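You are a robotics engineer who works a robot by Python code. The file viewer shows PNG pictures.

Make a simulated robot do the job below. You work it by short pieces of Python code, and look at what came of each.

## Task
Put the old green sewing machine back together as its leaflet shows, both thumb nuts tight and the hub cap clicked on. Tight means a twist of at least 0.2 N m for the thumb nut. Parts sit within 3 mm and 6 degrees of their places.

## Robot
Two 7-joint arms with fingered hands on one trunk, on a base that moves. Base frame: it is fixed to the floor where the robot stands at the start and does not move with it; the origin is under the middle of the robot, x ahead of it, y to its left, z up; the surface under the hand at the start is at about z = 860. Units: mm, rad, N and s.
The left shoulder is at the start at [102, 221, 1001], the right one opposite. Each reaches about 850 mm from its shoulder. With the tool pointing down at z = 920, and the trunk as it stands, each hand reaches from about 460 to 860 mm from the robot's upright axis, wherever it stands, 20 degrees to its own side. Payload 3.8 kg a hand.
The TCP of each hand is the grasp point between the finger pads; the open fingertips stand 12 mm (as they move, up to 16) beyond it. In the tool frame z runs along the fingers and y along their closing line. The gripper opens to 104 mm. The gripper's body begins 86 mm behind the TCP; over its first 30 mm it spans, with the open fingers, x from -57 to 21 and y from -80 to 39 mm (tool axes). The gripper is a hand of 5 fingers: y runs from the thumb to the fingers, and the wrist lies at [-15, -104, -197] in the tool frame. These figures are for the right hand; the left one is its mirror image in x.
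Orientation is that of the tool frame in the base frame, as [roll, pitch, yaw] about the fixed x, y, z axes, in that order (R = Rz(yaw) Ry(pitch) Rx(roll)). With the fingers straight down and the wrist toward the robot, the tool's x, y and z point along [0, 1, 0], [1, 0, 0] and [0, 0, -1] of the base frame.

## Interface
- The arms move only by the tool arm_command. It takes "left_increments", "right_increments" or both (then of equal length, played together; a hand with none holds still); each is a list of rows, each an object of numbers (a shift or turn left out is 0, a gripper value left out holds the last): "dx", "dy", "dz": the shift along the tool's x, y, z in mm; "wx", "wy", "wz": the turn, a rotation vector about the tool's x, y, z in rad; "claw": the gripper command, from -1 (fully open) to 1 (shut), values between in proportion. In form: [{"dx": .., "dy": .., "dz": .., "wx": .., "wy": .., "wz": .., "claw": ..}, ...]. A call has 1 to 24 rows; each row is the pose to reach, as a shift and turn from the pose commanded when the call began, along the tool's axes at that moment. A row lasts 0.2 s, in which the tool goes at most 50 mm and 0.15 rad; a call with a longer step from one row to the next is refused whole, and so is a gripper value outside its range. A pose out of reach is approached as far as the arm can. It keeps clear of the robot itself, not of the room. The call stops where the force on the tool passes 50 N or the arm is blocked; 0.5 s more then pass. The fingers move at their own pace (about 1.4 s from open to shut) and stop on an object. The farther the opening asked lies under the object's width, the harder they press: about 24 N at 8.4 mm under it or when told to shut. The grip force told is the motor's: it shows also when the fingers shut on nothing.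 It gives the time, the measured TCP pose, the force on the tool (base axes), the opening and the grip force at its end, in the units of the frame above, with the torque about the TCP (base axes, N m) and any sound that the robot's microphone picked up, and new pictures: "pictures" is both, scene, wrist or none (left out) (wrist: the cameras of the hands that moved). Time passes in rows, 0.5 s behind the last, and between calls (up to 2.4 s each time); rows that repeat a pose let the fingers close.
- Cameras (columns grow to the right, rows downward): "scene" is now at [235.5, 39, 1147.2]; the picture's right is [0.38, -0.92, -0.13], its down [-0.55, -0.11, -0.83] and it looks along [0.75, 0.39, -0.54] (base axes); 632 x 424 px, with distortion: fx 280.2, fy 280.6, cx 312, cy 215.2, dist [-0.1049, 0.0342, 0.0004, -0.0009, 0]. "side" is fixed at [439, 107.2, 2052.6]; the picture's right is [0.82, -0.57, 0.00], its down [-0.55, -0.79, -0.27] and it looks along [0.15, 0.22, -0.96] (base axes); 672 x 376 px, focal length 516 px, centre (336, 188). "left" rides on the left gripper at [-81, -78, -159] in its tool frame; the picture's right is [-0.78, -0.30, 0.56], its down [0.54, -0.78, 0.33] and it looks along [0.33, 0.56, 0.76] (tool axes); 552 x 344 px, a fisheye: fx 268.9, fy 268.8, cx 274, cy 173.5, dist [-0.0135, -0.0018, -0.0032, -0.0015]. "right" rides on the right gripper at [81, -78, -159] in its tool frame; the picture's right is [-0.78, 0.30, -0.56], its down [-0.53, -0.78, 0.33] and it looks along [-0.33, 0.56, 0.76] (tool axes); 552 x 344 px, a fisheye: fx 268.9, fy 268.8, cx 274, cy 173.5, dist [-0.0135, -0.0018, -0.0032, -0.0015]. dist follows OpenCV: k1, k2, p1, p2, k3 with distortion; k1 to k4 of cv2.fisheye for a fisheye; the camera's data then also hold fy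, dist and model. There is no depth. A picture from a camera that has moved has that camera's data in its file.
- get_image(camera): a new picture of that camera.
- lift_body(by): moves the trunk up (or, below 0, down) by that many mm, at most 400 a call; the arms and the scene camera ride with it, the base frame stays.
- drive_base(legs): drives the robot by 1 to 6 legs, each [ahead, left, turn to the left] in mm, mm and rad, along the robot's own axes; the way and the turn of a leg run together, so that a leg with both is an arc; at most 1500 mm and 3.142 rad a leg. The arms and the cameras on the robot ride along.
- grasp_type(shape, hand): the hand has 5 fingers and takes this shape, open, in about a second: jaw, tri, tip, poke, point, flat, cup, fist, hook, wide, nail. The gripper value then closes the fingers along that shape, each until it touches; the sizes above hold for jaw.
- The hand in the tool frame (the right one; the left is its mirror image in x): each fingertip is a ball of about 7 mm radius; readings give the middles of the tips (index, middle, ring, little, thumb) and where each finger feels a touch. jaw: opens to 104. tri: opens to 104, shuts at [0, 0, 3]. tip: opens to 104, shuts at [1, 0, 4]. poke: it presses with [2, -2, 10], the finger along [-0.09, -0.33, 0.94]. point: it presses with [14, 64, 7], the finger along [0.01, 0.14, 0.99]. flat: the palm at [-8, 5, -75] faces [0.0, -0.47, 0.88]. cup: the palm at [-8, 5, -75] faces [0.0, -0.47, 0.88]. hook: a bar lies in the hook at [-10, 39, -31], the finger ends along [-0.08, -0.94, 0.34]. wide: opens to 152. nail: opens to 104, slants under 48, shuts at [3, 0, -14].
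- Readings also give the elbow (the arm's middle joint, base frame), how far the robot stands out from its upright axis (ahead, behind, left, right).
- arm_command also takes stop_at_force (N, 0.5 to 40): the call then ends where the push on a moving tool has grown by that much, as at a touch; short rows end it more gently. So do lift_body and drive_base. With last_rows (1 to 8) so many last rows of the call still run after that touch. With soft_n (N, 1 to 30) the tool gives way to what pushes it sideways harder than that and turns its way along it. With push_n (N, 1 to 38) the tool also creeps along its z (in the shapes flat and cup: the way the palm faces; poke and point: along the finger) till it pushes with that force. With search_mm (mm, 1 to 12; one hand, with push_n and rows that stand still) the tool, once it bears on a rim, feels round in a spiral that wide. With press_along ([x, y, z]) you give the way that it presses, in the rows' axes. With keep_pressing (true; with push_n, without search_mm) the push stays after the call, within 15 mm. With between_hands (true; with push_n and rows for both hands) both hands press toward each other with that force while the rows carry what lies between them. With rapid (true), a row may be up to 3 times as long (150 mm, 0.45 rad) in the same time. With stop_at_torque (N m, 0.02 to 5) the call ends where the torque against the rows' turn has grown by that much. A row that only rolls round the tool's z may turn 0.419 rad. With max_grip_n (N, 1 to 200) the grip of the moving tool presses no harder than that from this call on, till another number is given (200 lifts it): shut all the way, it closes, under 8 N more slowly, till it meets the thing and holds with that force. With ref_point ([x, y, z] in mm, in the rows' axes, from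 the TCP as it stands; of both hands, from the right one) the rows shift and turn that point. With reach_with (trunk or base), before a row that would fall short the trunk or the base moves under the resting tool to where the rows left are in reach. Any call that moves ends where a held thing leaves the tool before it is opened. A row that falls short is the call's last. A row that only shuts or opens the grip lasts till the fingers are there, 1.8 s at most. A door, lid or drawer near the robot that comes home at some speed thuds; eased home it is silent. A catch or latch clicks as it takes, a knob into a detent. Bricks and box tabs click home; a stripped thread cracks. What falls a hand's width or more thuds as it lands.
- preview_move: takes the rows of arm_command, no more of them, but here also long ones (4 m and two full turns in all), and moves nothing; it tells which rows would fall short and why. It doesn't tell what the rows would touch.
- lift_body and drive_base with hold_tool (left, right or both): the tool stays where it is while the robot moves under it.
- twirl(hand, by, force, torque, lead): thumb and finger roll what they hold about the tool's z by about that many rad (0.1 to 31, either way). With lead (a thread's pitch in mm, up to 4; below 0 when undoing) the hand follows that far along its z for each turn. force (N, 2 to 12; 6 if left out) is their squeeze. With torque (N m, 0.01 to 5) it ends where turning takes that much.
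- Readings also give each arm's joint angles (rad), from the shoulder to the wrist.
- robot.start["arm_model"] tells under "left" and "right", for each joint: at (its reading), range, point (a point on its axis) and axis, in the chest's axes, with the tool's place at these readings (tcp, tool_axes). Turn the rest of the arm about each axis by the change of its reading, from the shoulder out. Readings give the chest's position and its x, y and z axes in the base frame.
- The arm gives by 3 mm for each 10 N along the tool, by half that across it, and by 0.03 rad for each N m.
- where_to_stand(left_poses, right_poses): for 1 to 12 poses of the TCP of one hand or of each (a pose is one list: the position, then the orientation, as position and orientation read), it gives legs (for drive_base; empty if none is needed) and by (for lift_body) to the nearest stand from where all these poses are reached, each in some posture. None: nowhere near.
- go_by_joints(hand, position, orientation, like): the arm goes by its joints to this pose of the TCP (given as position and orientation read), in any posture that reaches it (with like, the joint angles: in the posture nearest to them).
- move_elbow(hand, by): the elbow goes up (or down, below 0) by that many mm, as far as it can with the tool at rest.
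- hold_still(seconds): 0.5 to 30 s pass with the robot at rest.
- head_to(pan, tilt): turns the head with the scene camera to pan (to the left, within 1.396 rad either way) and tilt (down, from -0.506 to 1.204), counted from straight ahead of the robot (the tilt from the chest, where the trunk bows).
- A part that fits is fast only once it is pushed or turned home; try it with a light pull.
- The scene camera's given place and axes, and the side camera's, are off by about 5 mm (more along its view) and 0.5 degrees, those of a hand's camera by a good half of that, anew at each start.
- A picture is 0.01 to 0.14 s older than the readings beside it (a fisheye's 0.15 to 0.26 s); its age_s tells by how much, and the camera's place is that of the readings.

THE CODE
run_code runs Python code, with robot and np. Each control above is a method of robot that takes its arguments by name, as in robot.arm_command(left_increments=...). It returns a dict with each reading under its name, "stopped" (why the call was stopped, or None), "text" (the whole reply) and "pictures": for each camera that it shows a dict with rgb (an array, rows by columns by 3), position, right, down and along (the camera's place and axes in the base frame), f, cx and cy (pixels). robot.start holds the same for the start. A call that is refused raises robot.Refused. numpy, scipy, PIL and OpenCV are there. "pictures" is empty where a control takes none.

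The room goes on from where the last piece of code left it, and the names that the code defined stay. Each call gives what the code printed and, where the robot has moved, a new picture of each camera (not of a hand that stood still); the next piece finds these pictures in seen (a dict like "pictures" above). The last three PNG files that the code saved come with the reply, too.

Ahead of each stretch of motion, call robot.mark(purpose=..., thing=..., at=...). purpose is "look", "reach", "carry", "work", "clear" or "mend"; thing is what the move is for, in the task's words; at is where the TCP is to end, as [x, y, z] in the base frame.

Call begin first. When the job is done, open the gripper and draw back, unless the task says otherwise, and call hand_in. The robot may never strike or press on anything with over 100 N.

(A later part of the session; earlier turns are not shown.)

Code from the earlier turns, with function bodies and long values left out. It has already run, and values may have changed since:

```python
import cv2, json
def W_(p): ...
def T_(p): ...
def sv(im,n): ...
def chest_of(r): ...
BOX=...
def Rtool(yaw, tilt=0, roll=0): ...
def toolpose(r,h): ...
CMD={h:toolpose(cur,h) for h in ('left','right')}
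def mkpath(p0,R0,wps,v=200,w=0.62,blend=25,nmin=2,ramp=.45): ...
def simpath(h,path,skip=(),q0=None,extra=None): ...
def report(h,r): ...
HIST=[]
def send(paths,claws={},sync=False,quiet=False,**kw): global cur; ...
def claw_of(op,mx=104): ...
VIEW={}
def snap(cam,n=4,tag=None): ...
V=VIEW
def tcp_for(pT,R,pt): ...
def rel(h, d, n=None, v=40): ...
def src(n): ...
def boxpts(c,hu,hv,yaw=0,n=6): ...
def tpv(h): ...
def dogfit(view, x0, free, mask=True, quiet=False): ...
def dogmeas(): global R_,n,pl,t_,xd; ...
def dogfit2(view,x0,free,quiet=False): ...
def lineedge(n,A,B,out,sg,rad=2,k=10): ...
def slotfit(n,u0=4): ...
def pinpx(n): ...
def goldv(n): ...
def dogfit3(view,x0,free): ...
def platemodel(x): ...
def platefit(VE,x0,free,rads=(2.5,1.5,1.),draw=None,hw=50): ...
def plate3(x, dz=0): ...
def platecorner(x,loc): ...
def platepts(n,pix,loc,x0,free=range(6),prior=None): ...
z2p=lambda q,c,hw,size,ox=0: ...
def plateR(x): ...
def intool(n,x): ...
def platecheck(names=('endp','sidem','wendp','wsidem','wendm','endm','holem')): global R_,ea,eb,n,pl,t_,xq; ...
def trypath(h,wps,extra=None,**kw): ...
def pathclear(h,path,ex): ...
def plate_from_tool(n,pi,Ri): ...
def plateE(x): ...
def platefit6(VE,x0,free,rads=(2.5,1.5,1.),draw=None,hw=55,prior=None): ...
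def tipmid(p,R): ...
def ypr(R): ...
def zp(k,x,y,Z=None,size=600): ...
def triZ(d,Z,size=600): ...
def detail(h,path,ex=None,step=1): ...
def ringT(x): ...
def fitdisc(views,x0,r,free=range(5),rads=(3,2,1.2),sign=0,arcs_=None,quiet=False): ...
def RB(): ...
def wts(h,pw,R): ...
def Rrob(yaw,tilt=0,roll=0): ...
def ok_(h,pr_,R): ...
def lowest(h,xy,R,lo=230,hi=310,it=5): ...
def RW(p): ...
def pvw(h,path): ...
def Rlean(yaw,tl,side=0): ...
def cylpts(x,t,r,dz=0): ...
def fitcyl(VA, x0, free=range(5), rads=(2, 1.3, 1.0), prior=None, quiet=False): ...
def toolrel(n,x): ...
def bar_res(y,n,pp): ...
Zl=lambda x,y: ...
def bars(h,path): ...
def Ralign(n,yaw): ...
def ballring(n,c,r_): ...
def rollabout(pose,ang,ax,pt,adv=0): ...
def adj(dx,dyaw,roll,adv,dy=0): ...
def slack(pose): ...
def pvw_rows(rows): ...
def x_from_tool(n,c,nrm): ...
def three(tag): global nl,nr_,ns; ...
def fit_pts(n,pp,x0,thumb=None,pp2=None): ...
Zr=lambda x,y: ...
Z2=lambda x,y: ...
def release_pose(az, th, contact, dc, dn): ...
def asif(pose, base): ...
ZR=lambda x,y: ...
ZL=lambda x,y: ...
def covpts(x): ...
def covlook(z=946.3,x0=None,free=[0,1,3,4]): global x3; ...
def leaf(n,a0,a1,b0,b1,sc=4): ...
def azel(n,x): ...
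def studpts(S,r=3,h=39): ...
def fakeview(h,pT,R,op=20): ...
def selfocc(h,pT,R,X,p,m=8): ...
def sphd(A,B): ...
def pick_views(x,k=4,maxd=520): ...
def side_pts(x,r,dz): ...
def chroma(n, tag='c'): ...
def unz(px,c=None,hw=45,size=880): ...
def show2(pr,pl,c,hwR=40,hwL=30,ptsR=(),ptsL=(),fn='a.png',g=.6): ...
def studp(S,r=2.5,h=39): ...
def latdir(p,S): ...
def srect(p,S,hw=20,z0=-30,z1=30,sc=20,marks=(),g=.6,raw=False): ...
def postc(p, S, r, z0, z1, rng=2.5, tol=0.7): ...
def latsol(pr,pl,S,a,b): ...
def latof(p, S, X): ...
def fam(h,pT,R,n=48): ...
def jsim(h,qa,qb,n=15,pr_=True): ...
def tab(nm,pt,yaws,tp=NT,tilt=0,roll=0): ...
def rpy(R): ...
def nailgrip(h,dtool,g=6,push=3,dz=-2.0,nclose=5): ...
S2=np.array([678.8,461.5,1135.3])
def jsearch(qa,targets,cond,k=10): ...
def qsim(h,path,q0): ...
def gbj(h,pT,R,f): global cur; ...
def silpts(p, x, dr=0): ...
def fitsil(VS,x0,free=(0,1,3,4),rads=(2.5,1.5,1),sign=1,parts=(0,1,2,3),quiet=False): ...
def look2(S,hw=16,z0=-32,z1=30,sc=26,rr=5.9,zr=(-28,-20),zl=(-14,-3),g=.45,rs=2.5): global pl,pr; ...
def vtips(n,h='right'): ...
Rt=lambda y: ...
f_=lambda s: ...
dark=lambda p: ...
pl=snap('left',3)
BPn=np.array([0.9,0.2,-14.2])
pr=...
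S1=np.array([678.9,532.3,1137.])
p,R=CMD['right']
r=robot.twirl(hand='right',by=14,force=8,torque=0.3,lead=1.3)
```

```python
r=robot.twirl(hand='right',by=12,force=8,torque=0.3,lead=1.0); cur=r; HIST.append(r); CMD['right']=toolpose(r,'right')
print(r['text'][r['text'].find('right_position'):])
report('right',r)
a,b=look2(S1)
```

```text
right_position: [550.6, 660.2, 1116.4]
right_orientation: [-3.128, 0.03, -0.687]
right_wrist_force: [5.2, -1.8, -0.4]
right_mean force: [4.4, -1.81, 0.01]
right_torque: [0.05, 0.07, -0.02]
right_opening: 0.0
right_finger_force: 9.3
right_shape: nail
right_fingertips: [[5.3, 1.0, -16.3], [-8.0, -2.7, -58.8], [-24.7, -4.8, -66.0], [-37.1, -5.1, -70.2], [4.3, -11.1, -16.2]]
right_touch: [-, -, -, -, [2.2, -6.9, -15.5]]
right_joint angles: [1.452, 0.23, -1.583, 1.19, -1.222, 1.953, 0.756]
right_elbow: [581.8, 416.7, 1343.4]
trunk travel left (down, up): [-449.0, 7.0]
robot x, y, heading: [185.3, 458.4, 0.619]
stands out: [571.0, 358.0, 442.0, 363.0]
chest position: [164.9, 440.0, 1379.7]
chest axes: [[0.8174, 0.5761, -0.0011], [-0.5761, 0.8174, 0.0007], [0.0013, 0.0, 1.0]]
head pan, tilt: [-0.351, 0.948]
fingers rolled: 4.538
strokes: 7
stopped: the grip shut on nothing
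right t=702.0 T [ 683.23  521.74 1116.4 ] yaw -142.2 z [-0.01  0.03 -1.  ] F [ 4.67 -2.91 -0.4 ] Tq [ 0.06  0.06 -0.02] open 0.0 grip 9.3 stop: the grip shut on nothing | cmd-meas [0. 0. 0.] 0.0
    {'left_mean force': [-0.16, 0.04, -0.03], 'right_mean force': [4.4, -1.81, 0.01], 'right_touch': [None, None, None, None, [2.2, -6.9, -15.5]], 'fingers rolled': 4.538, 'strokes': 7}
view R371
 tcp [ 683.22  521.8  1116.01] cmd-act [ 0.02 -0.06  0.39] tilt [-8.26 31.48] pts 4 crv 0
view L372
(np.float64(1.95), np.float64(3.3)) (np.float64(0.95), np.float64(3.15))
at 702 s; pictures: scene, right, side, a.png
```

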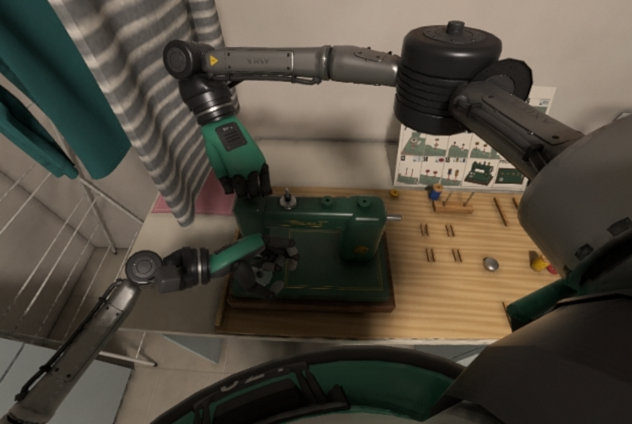

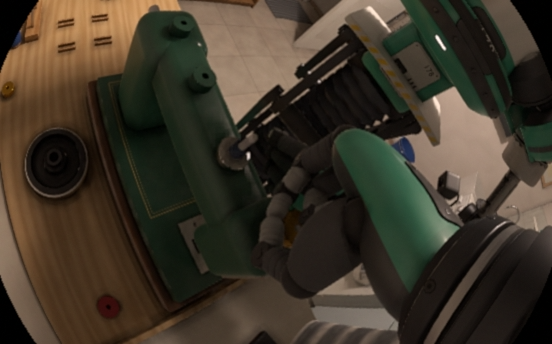

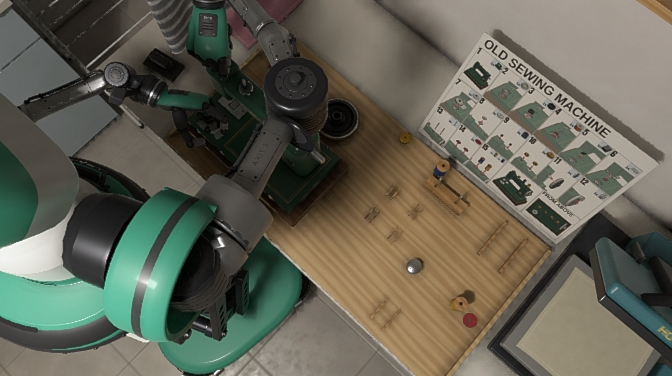

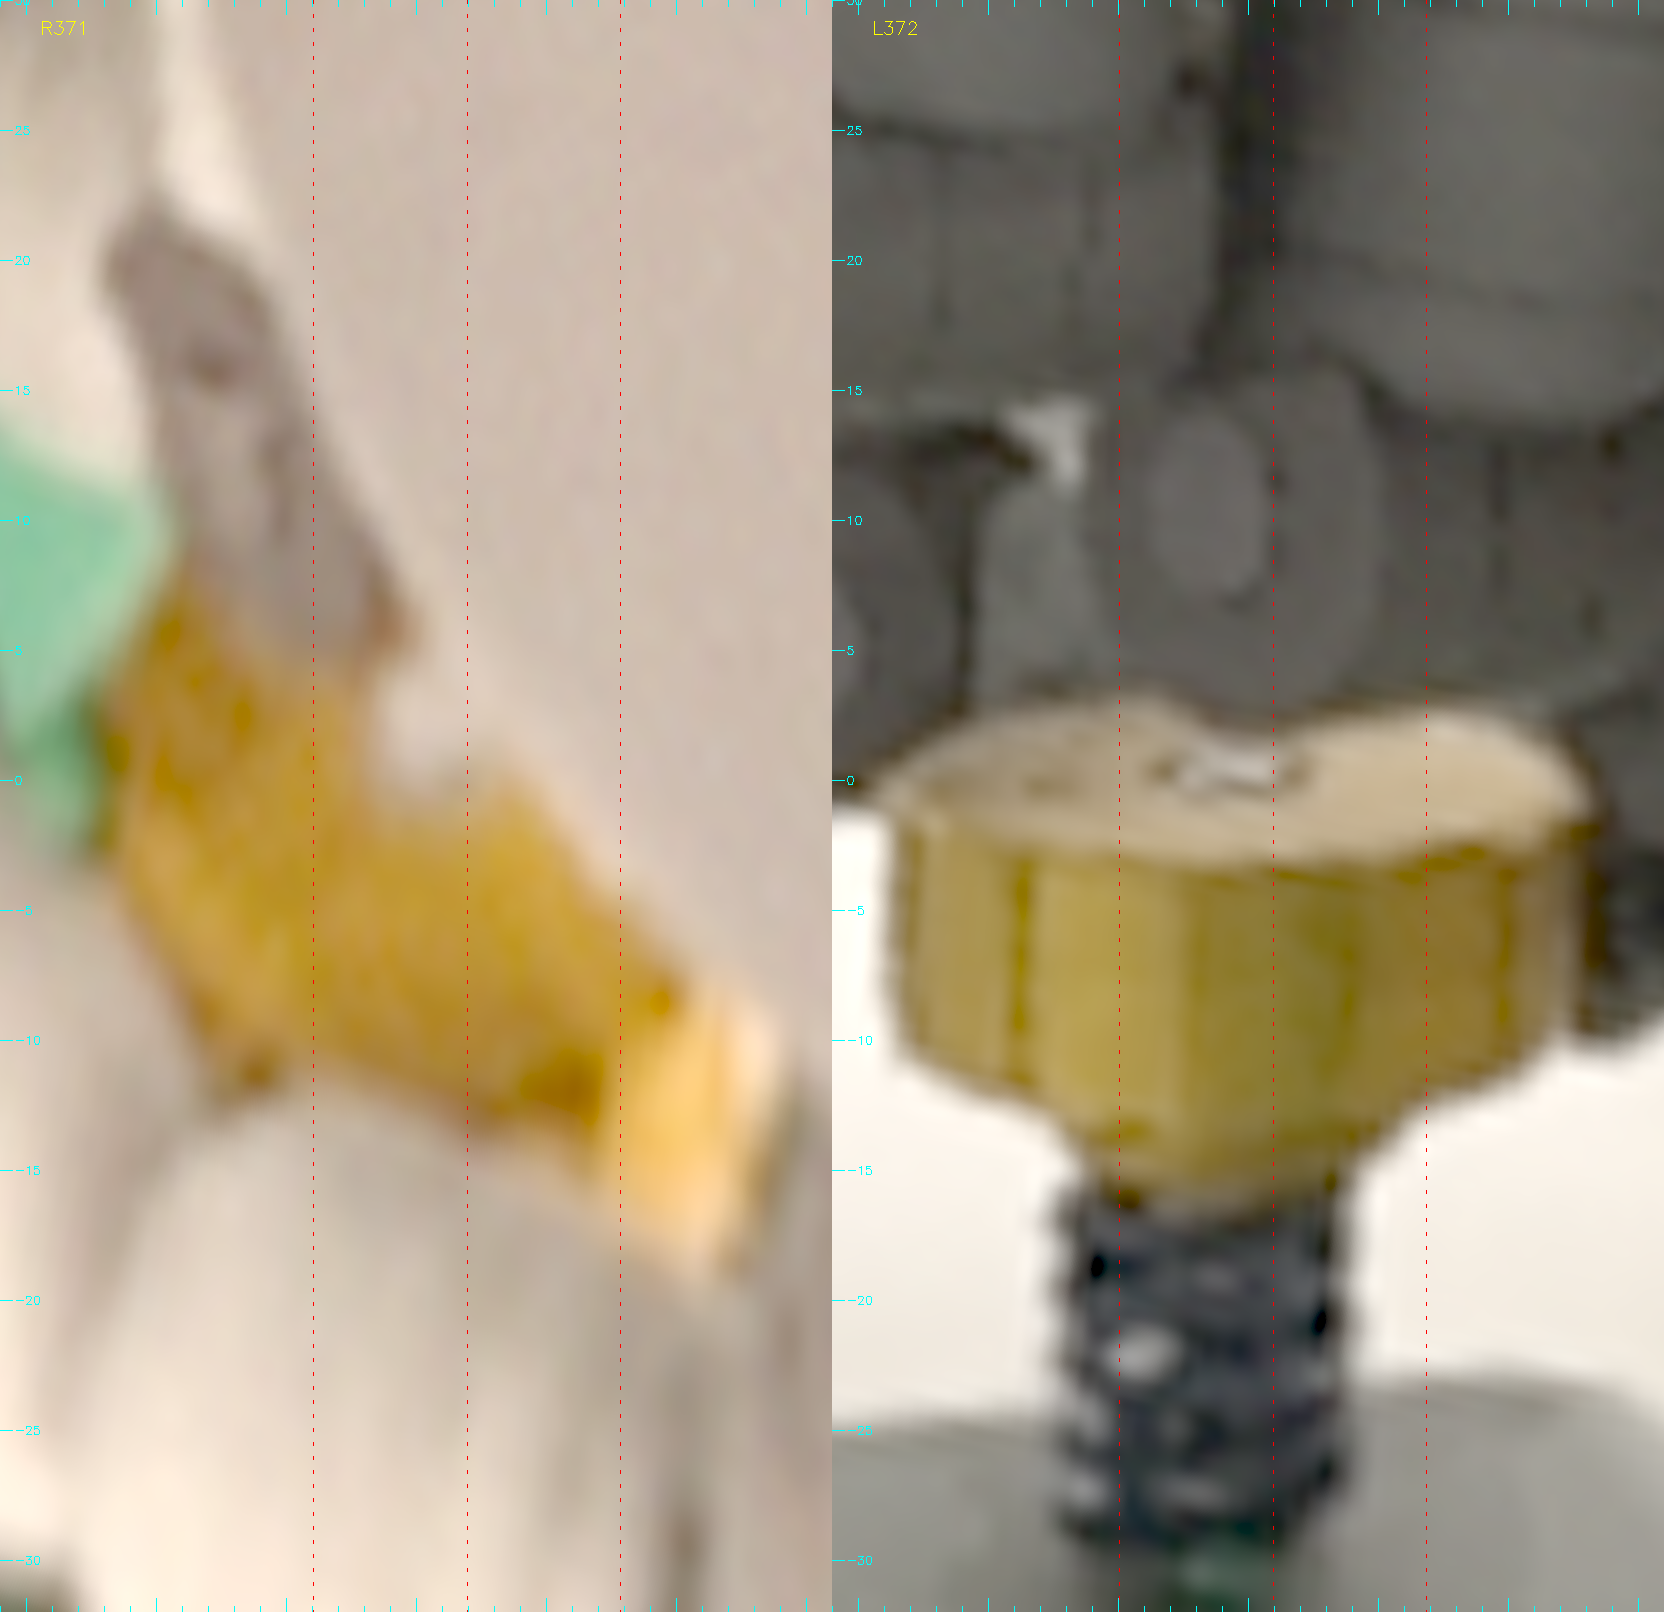

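```python
print(cur['text'][:700])
ps=snap('scene',3); pd_=snap('side',3)
sv(cv2.resize(ps['rgb'].astype(np.uint8),None,fx=2.6,fy=2.6,interpolation=cv2.INTER_CUBIC),'a.png')
sv(cv2.resize(pd_['rgb'].astype(np.uint8)[:250,:450],None,fx=3.6,fy=3.6,interpolation=cv2.INTER_CUBIC),'b.png')
g_=lambda im:(255*(im/255.)**.6).astype(np.uint8)
sv(np.hstack([cv2.resize(g_(pr['rgb']),None,fx=1.6,fy=1.6),cv2.resize(g_(pl['rgb']),None,fx=1.6,fy=1.6)]),'c.png')
print([ (k,BOX[k]) for k in BOX] if isinstance(BOX,dict) else BOX)
```

```text
clock: 702.0
left_position: [442.1, 561.4, 1043.5]
left_orientation: [2.75, 0.872, 0.978]
left_wrist_force: [-0.6, -0.1, 1.1]
left_mean force: [-0.16, 0.04, -0.03]
left_torque: [0.01, 0.0, 0.0]
left_opening: 23.1
left_finger_force: 0.0
left_shape: nail
left_fingertips: [[-2.4, 19.4, -13.1], [7.5, -4.1, -47.6], [24.7, -7.1, -55.1], [36.5, -8.1, -63.0], [-2.0, -18.6, -15.3]]
left_joint angles: [0.176, 0.586, -0.74, 1.908, 1.651, -0.904, -0.286]
left_elbow: [37.3, 799.2, 1132.2]
right_position: [550.6, 660.2, 1116.4]
right_orientation: [-3.128, 0.03, -0.687]
right_wrist_force: [5.2, -1.8, -0.4]
right_mean force: [4.4, -1.81, 0.01]
right_torque: [0.05, 0.07, -0.02]
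right_opening: 0.0
right_finge
view S373
view D374
[('table', ([492, -900, 820], [1140, 900, 872])), ('plinth', ([554, 238, 870], [752, 597, 912])), ('bed', ([566, 258, 870], [740, 583, 942])), ('pillar', ([641, 288, 940], [712, 366, 1099])), ('arm', ([654, 360, 1043], [702, 505, 1097])), ('head', ([651, 501, 1010], [705, 560, 1106])), ('foot', ([658, 521, 974], [692, 538, 1010])), ('stud1', ([675, 528, 1100], [681, 534, 1137])), ('stud2', ([675, 459, 1095], [681, 465, 1136])), ('boss1', ([663, 379, 1095], [687, 403, 1111])), ('boss2', ([663, 316, 1095], [687, 340, 1111])), ('shaft', ([669, 250, 1056], [683, 290, 1069])), ('shirt', ([635, 640, 1035], [1100, 900, 1900])), ('wall', ([1135, -900, 0], [1300, 1300, 2400])), ('rack', ([1020, -600, 1420], [1140, 280, 1800])), ('pressbase', ([650, -700, 860], [1100, -255, 900])), ('platen', ([668, -680, 860], [925, -268, 925])), ('wheel', ([775, 297, 870], [880, 402, 905])), ('bspool', ([879, 60, 870], [909, 89, 920])), ('yspool', ([658, -168, 870], [688, -137, 922])), ('railR', ([497, -240, 870], [920, -227.8, 886.3])), ('railL', ([497, 617, 870], [920, 629, 883])), ('block', ([834, -30, 870], [871, 84, 892])), ('pinA', ([848, 53, 880], [857, 61, 947])), ('pinB', ([849, -8, 880], [858, 0, 947]))]
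at 702 s; pictures: a.png, b.png, c.png
```

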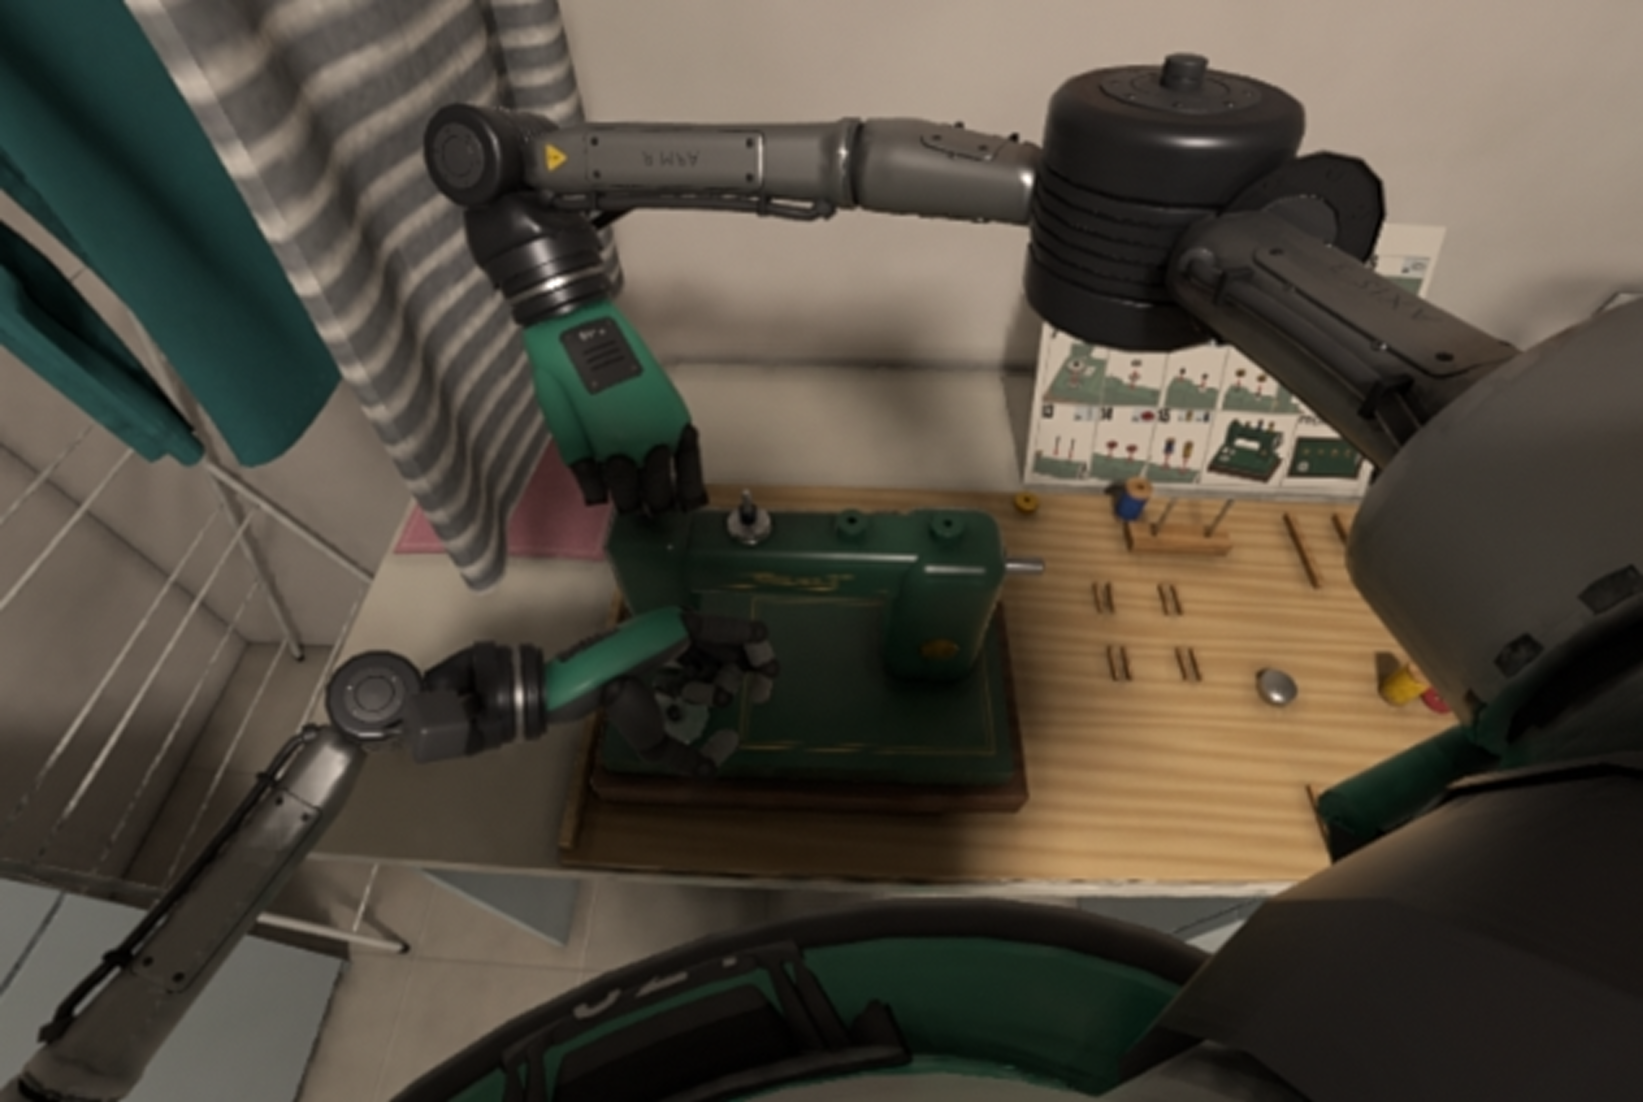

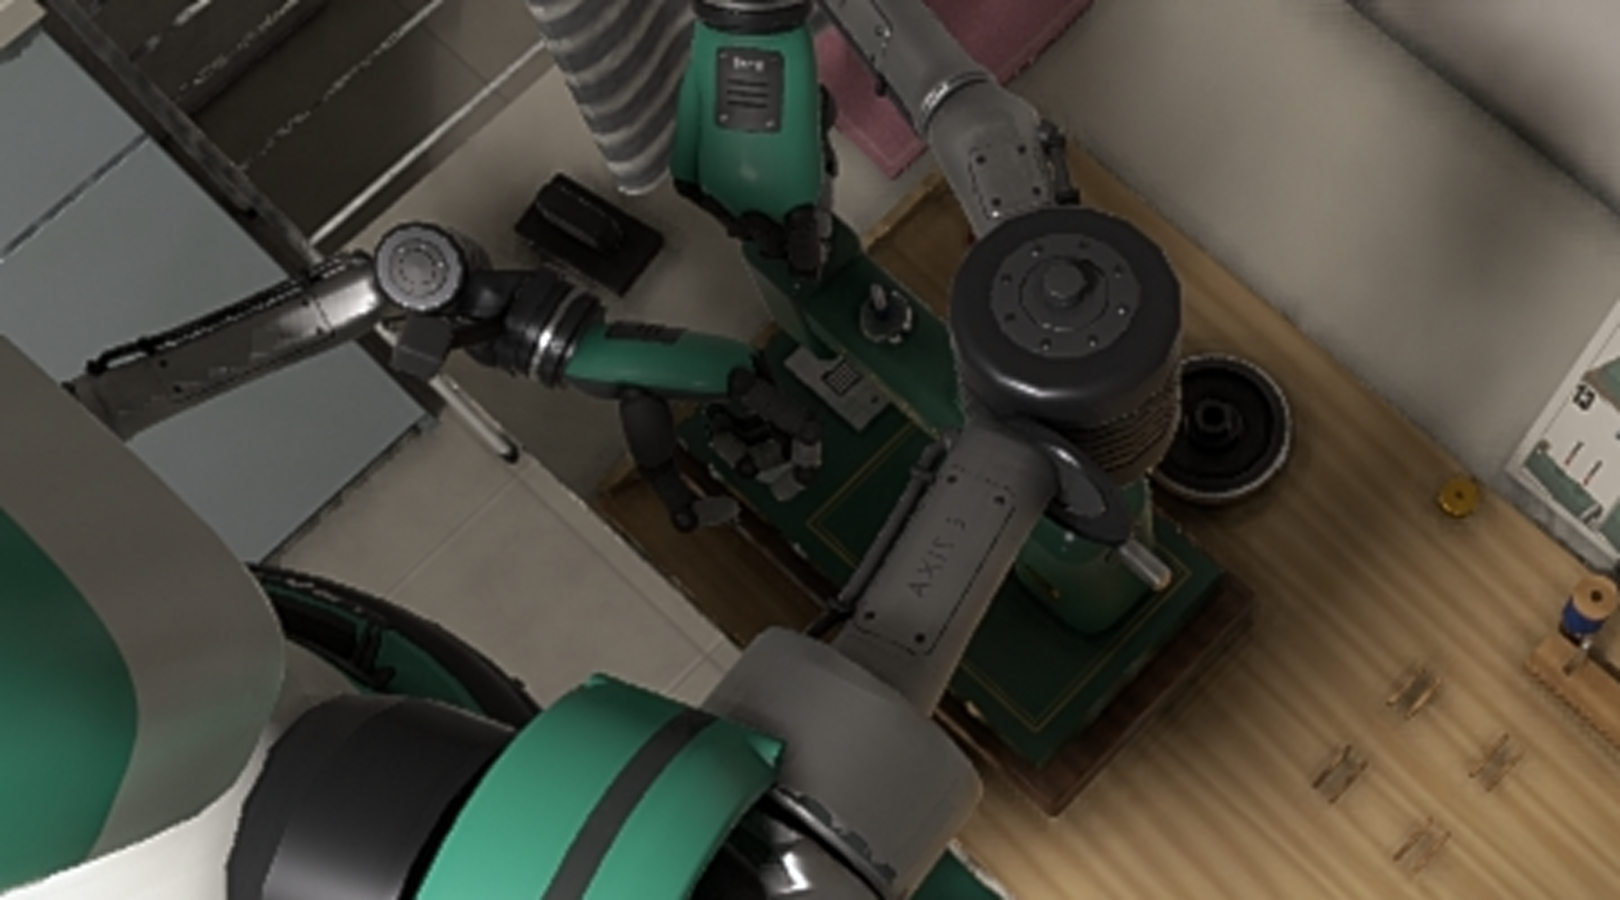

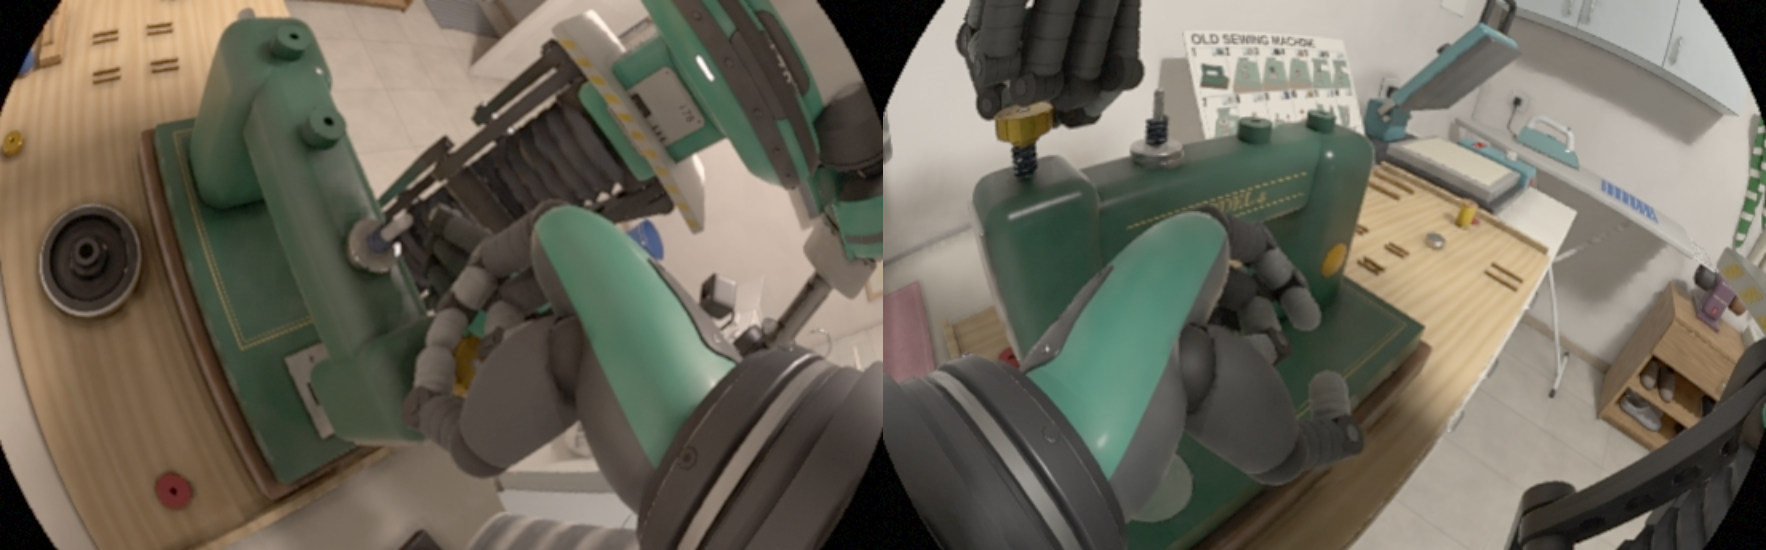

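```python
sn=[n for n in VIEW if n[0]=='S']; dn=[n for n in VIEW if n[0]=='D']; print(sn[-6:],dn[-6:])
p,R=toolpose(cur,'right')
print('wrist',T_(p+R@np.array([-15,-104,-197.])),'cam',T_(p+R@np.array([81,-78,-159.])))
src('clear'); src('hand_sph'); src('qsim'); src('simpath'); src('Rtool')
print([ (h_['clock'], list(h_['pictures'].keys())) for h_ in HIST[-5:]])
```

```text
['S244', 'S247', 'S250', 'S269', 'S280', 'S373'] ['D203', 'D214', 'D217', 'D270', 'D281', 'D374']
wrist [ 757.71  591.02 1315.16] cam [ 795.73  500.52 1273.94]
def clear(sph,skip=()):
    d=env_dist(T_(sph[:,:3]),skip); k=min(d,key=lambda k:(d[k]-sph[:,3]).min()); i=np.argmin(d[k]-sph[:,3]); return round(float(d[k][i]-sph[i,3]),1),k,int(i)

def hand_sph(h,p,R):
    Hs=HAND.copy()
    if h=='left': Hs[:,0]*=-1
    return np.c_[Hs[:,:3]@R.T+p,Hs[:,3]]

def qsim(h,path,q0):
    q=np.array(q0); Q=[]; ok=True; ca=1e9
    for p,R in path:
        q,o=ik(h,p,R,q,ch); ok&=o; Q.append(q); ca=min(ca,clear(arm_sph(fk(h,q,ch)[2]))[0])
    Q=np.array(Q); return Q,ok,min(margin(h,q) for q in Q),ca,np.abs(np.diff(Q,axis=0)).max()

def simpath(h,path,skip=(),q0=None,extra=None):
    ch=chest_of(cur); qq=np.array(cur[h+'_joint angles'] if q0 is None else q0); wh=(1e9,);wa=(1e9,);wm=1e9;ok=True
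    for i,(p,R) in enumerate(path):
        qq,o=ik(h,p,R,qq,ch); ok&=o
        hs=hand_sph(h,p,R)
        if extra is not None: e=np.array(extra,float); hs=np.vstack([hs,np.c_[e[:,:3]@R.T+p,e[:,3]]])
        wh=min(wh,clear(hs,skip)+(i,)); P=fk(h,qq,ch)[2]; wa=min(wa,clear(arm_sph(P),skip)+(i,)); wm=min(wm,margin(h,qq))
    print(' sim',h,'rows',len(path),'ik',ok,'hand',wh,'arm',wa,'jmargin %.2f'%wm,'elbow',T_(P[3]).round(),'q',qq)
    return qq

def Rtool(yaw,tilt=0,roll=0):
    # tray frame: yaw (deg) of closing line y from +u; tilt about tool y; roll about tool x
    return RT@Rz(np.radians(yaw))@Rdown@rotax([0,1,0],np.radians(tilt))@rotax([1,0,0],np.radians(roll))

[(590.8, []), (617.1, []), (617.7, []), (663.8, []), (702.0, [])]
at 702 s; pictures: none, as the robot has not moved
```

```python
def rgbof(n): return np.asarray(V[n]['rgb'])
ims=[rgbof(n)[:110,90:300] for n in [dn[0],'D217','D281','D374']]
sv(np.vstack([np.hstack([cv2.resize(g_(i),None,fx=4,fy=4,interpolation=cv2.INTER_CUBIC) for i in ims[:2]]),np.hstack([cv2.resize(g_(i),None,fx=4,fy=4,interpolation=cv2.INTER_CUBIC) for i in ims[2:]])]),'a.png')
print(dn[0])
sv(np.hstack([cv2.resize(g_(rgbof(n)),None,fx=1.4,fy=1.4) for n in ['S280','S373']]),'b.png')
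```

```text
D0
at 702 s; pictures: a.png, b.png
```

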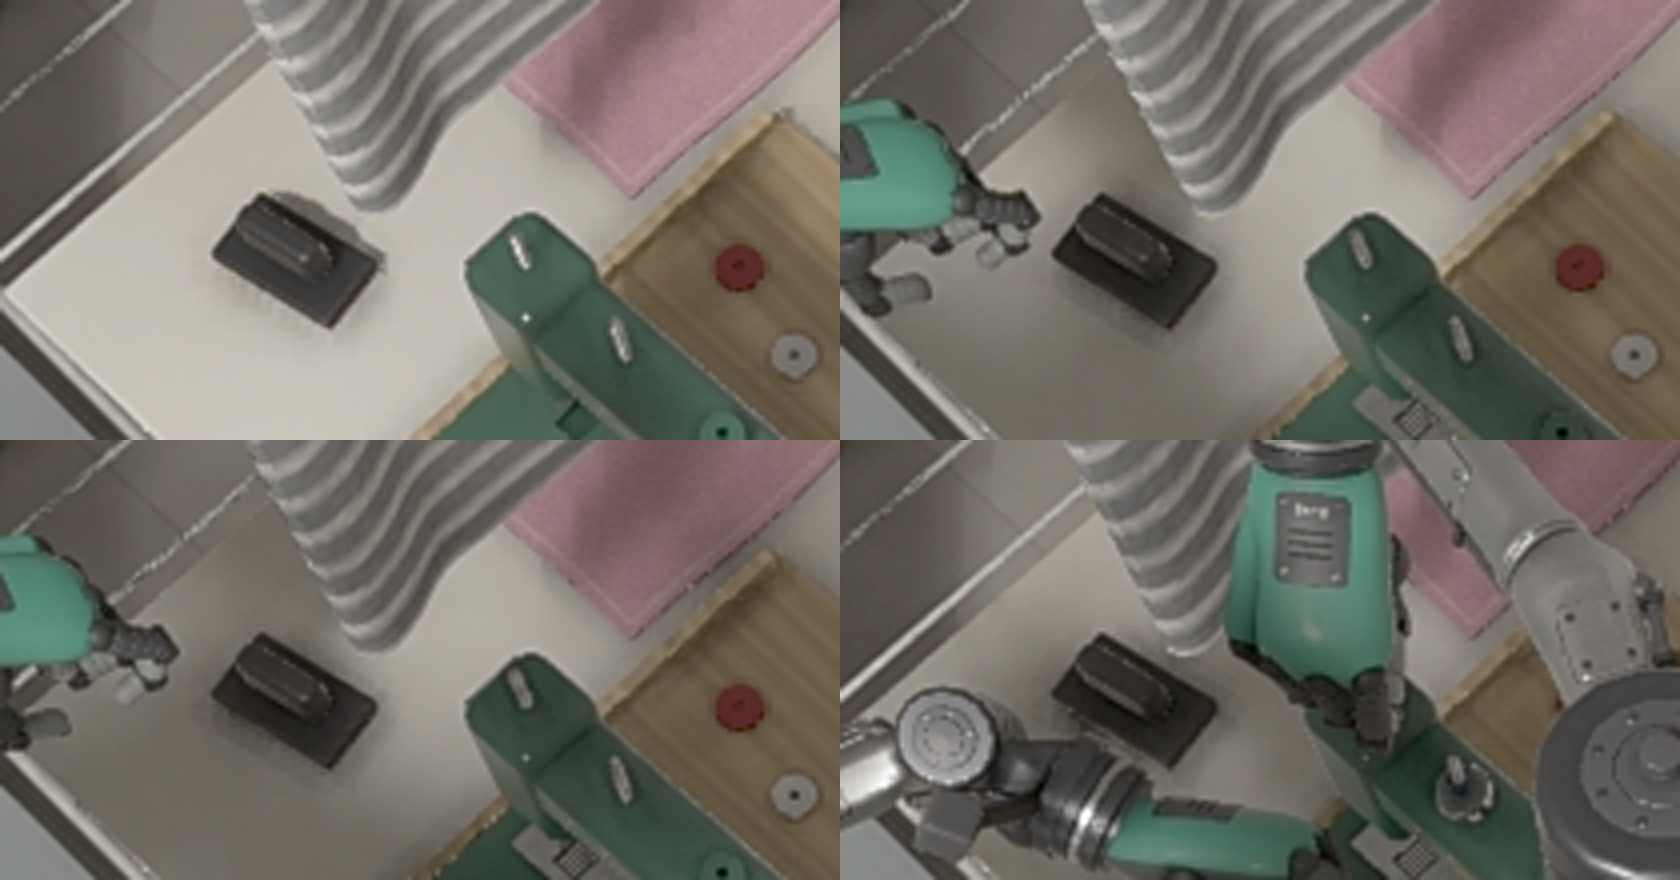

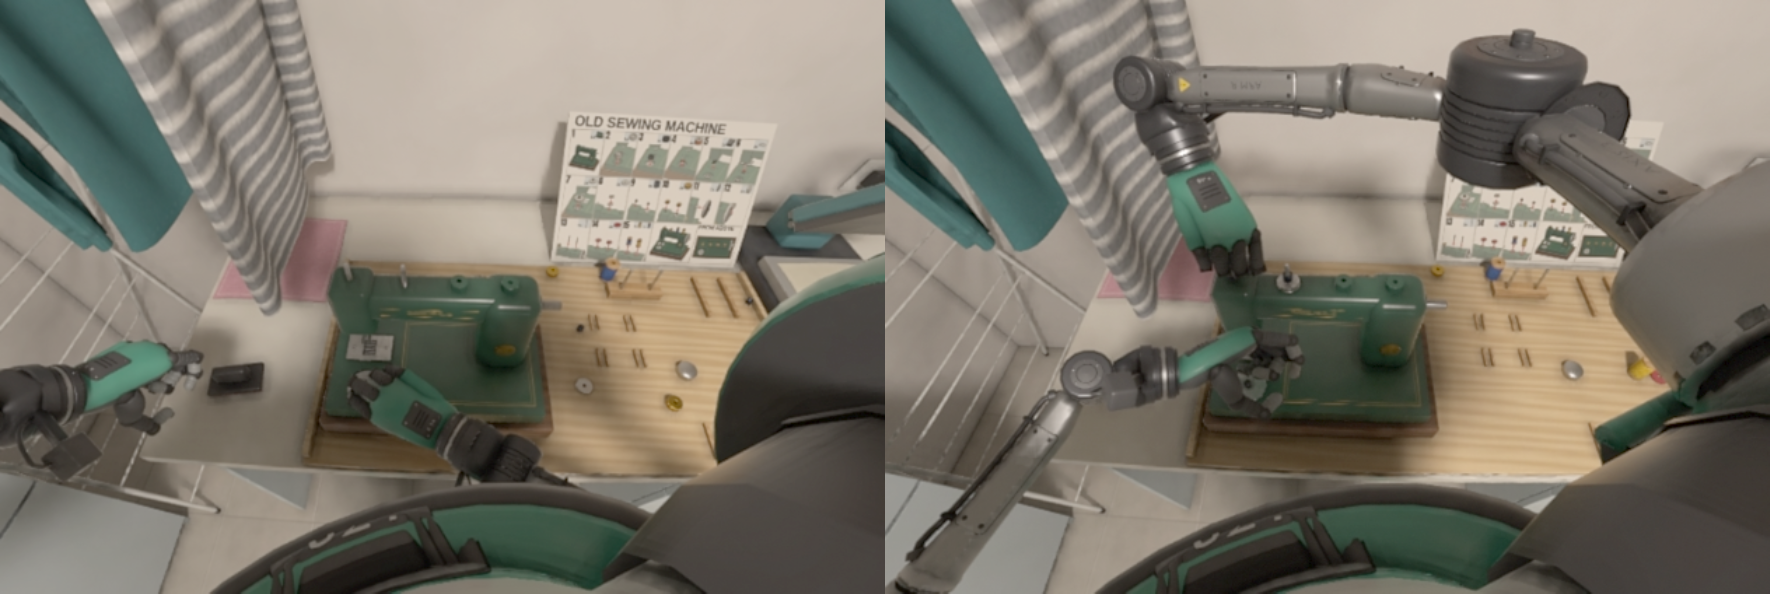

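```python
print([ (j['range']) for j in robot.start['arm_model']['right']['joints']] if 'joints' in robot.start['arm_model']['right'] else robot.start['arm_model']['right'].keys())
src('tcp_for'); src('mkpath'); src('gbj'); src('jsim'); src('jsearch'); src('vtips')
ch=chest_of(cur)
print(ypr(CMD['right'][1]))
print(S1,S2)
```

```text
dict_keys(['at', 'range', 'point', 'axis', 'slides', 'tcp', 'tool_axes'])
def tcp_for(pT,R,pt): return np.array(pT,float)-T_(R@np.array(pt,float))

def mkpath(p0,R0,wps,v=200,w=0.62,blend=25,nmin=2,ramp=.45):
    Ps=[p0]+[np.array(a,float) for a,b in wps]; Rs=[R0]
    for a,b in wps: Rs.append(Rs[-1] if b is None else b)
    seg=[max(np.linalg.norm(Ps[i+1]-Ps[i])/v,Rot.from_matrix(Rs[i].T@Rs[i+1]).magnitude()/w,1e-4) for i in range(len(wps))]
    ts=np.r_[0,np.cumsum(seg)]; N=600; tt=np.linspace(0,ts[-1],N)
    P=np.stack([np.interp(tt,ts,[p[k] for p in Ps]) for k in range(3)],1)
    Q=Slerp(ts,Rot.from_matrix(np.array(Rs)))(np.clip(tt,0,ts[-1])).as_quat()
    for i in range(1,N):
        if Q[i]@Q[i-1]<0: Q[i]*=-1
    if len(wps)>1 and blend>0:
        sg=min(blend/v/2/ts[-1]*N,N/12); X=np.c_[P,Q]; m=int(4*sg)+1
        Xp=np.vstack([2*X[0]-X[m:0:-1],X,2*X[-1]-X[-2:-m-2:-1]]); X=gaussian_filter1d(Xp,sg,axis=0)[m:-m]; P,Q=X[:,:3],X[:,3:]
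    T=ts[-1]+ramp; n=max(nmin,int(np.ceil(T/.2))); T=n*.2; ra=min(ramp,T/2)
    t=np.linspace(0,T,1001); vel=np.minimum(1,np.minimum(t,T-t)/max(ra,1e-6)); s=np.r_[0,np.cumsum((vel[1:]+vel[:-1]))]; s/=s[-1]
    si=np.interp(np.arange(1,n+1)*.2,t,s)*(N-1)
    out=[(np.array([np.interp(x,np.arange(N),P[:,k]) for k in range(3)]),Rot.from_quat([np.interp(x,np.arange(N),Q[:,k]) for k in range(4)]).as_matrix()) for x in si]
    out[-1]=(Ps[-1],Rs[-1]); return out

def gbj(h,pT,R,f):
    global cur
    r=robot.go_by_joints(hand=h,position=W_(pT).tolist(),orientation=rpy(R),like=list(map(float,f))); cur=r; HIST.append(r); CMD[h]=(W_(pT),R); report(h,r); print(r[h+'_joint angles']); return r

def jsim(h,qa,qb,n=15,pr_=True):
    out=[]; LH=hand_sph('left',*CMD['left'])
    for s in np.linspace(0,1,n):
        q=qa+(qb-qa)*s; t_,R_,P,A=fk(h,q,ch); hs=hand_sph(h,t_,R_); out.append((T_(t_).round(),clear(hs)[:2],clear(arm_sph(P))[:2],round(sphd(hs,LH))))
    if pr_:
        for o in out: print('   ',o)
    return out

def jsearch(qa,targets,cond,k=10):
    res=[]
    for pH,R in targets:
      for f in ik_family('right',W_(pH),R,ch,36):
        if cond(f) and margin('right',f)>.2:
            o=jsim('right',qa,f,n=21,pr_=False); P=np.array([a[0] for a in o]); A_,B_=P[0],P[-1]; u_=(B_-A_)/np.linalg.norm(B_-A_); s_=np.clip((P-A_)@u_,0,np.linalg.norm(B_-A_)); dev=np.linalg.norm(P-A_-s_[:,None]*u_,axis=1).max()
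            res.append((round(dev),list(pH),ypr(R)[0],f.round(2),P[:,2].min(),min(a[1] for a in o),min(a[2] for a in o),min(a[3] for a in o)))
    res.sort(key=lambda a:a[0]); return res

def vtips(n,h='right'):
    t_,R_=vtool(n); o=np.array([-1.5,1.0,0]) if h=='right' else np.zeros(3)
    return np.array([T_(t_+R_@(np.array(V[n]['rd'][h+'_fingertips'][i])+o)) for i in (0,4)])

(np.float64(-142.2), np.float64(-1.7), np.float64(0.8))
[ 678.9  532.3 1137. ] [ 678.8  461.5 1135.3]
at 702 s; pictures: none, as the robot has not moved
```

```python
print(robot.start['arm_model']['right']['range'])
h='right'; p0,R0_=CMD[h]
Ra=Rtool(168,0,0); pa=tcp_for([678.9,532.3,1132.3],Ra,BPn); print(pa)
x_=R0_[:,0]
pre=[(p0+x_*.8,R0_),(p0+x_*1.2,R0_)]
path=pre+mkpath(p0+x_*1.2,R0_,[(p0+x_*1.2+W_([0,0,.5]),Rtool(208,0,0)),(W_(pa),Ra)],v=40,w=.5,blend=4)
simpath(h,path,skip=('stud1','shirt'))
Q,ok,mg,ca,stp=qsim(h,path+[(W_(tcp_for([678.9,532.3,1132.3],Rtool(y,0,0),BPn)),Rtool(y,0,0)) for y in range(165,104,-5)],cur['right_joint angles']); print(Q[[0,len(path)-1,-1]],ok,mg,ca,stp,len(path))
for p_,R_ in path[::2]:
    n_=R_.T@(W_([678.9,532.3,1132.3])-p_); print(n_.round(1), T_(p_+R_@np.array([-15,-104,-197.])).round())
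```

```text
[[-1.15192, 2.96706], [-0.40143, 2.56563], [-2.56563, 2.56563], [0.03491, 2.51327], [-2.86234, 2.86234], [-2.00713, 2.00713], [-3.00197, 3.00197]]
[ 679.28  533.14 1118.1 ]
 sim right rows 13 ik True hand (23.1, 'stud2', 15, 1) arm (164.2, 'stud2', 8, 0) jmargin 0.06 elbow [ 668.  218. 1332.] q [ 1.39  0.43 -1.5   1.34 -1.09  1.58  1.5 ]
[[ 1.45  0.23 -1.58  1.2  -1.22  1.95  0.76]
 [ 1.39  0.43 -1.5   1.34 -1.09  1.58  1.5 ]
 [ 1.42  0.8  -1.58  1.86 -1.42  0.9   2.66]] True 0.05574903824428801 45.6 0.12631987189097504 13
[-12.3  -3.3 -15.5] [ 758.  590. 1315.]
[-12.7  -3.  -15.5] [ 760.  589. 1315.]
[-12.2  -0.7 -15.4] [ 769.  582. 1314.]
[ -8.5   1.4 -15.1] [ 778.  567. 1314.]
[ -4.4   2.  -14.7] [ 784.  551. 1315.]
[ -0.6   1.1 -14.4] [ 785.  534. 1315.]
[  0.9   0.2 -14.2] [ 784.  526. 1315.]
at 702 s; pictures: none, as the robot has not moved
```

```python
robot.mark(purpose='mend',thing='thumb nut',at=[float(x) for x in W_(pa)])
path2=[path[0]]+path
r=send({h:path2},{h:claw_of(38)},stop_at_force=10)
print(r['right_fingertips'],r['right_joint angles'])
a,b=look2(S1,hw=30,sc=14,z0=-30,z1=30)
pd_=snap('side',2); sv(cv2.resize(g_(pd_['rgb'][:110,90:300]),None,fx=4,fy=4,interpolation=cv2.INTER_CUBIC),'b.png')
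```

```text
right t=706.2 T [ 677.35  533.75 1119.9 ] yaw 168.1 z [ 0.   -0.01 -1.  ] F [-0.56  0.23  0.5 ] Tq [ 0.    0.02 -0.03] open 39.4 grip 0.0 stop: None | cmd-meas [ 1.93 -0.61 -1.8 ] 0.39
    {"right joints allow a turn about the tool's z of": [1.222, -4.712]}
[[1.2, 26.3, -13.1], [-9.1, -3.8, -47.3], [-25.7, -7.3, -54.5], [-37.6, -8.6, -62.1], [1.7, -27.0, -14.7]] [1.48, 0.428, -1.621, 1.339, -0.988, 1.525, 1.466]
view R375
 tcp [ 676.89  533.97 1118.85] cmd-act [ 2.39 -0.83 -0.75] tilt [ 0.97 -4.86] pts 1 crv 0
view L376
(np.float64(2.47), np.float64(2.2)) (np.float64(-0.9), np.float64(2.2))
view D377
at 706 s; pictures: scene, right, side, a.png, b.png
```

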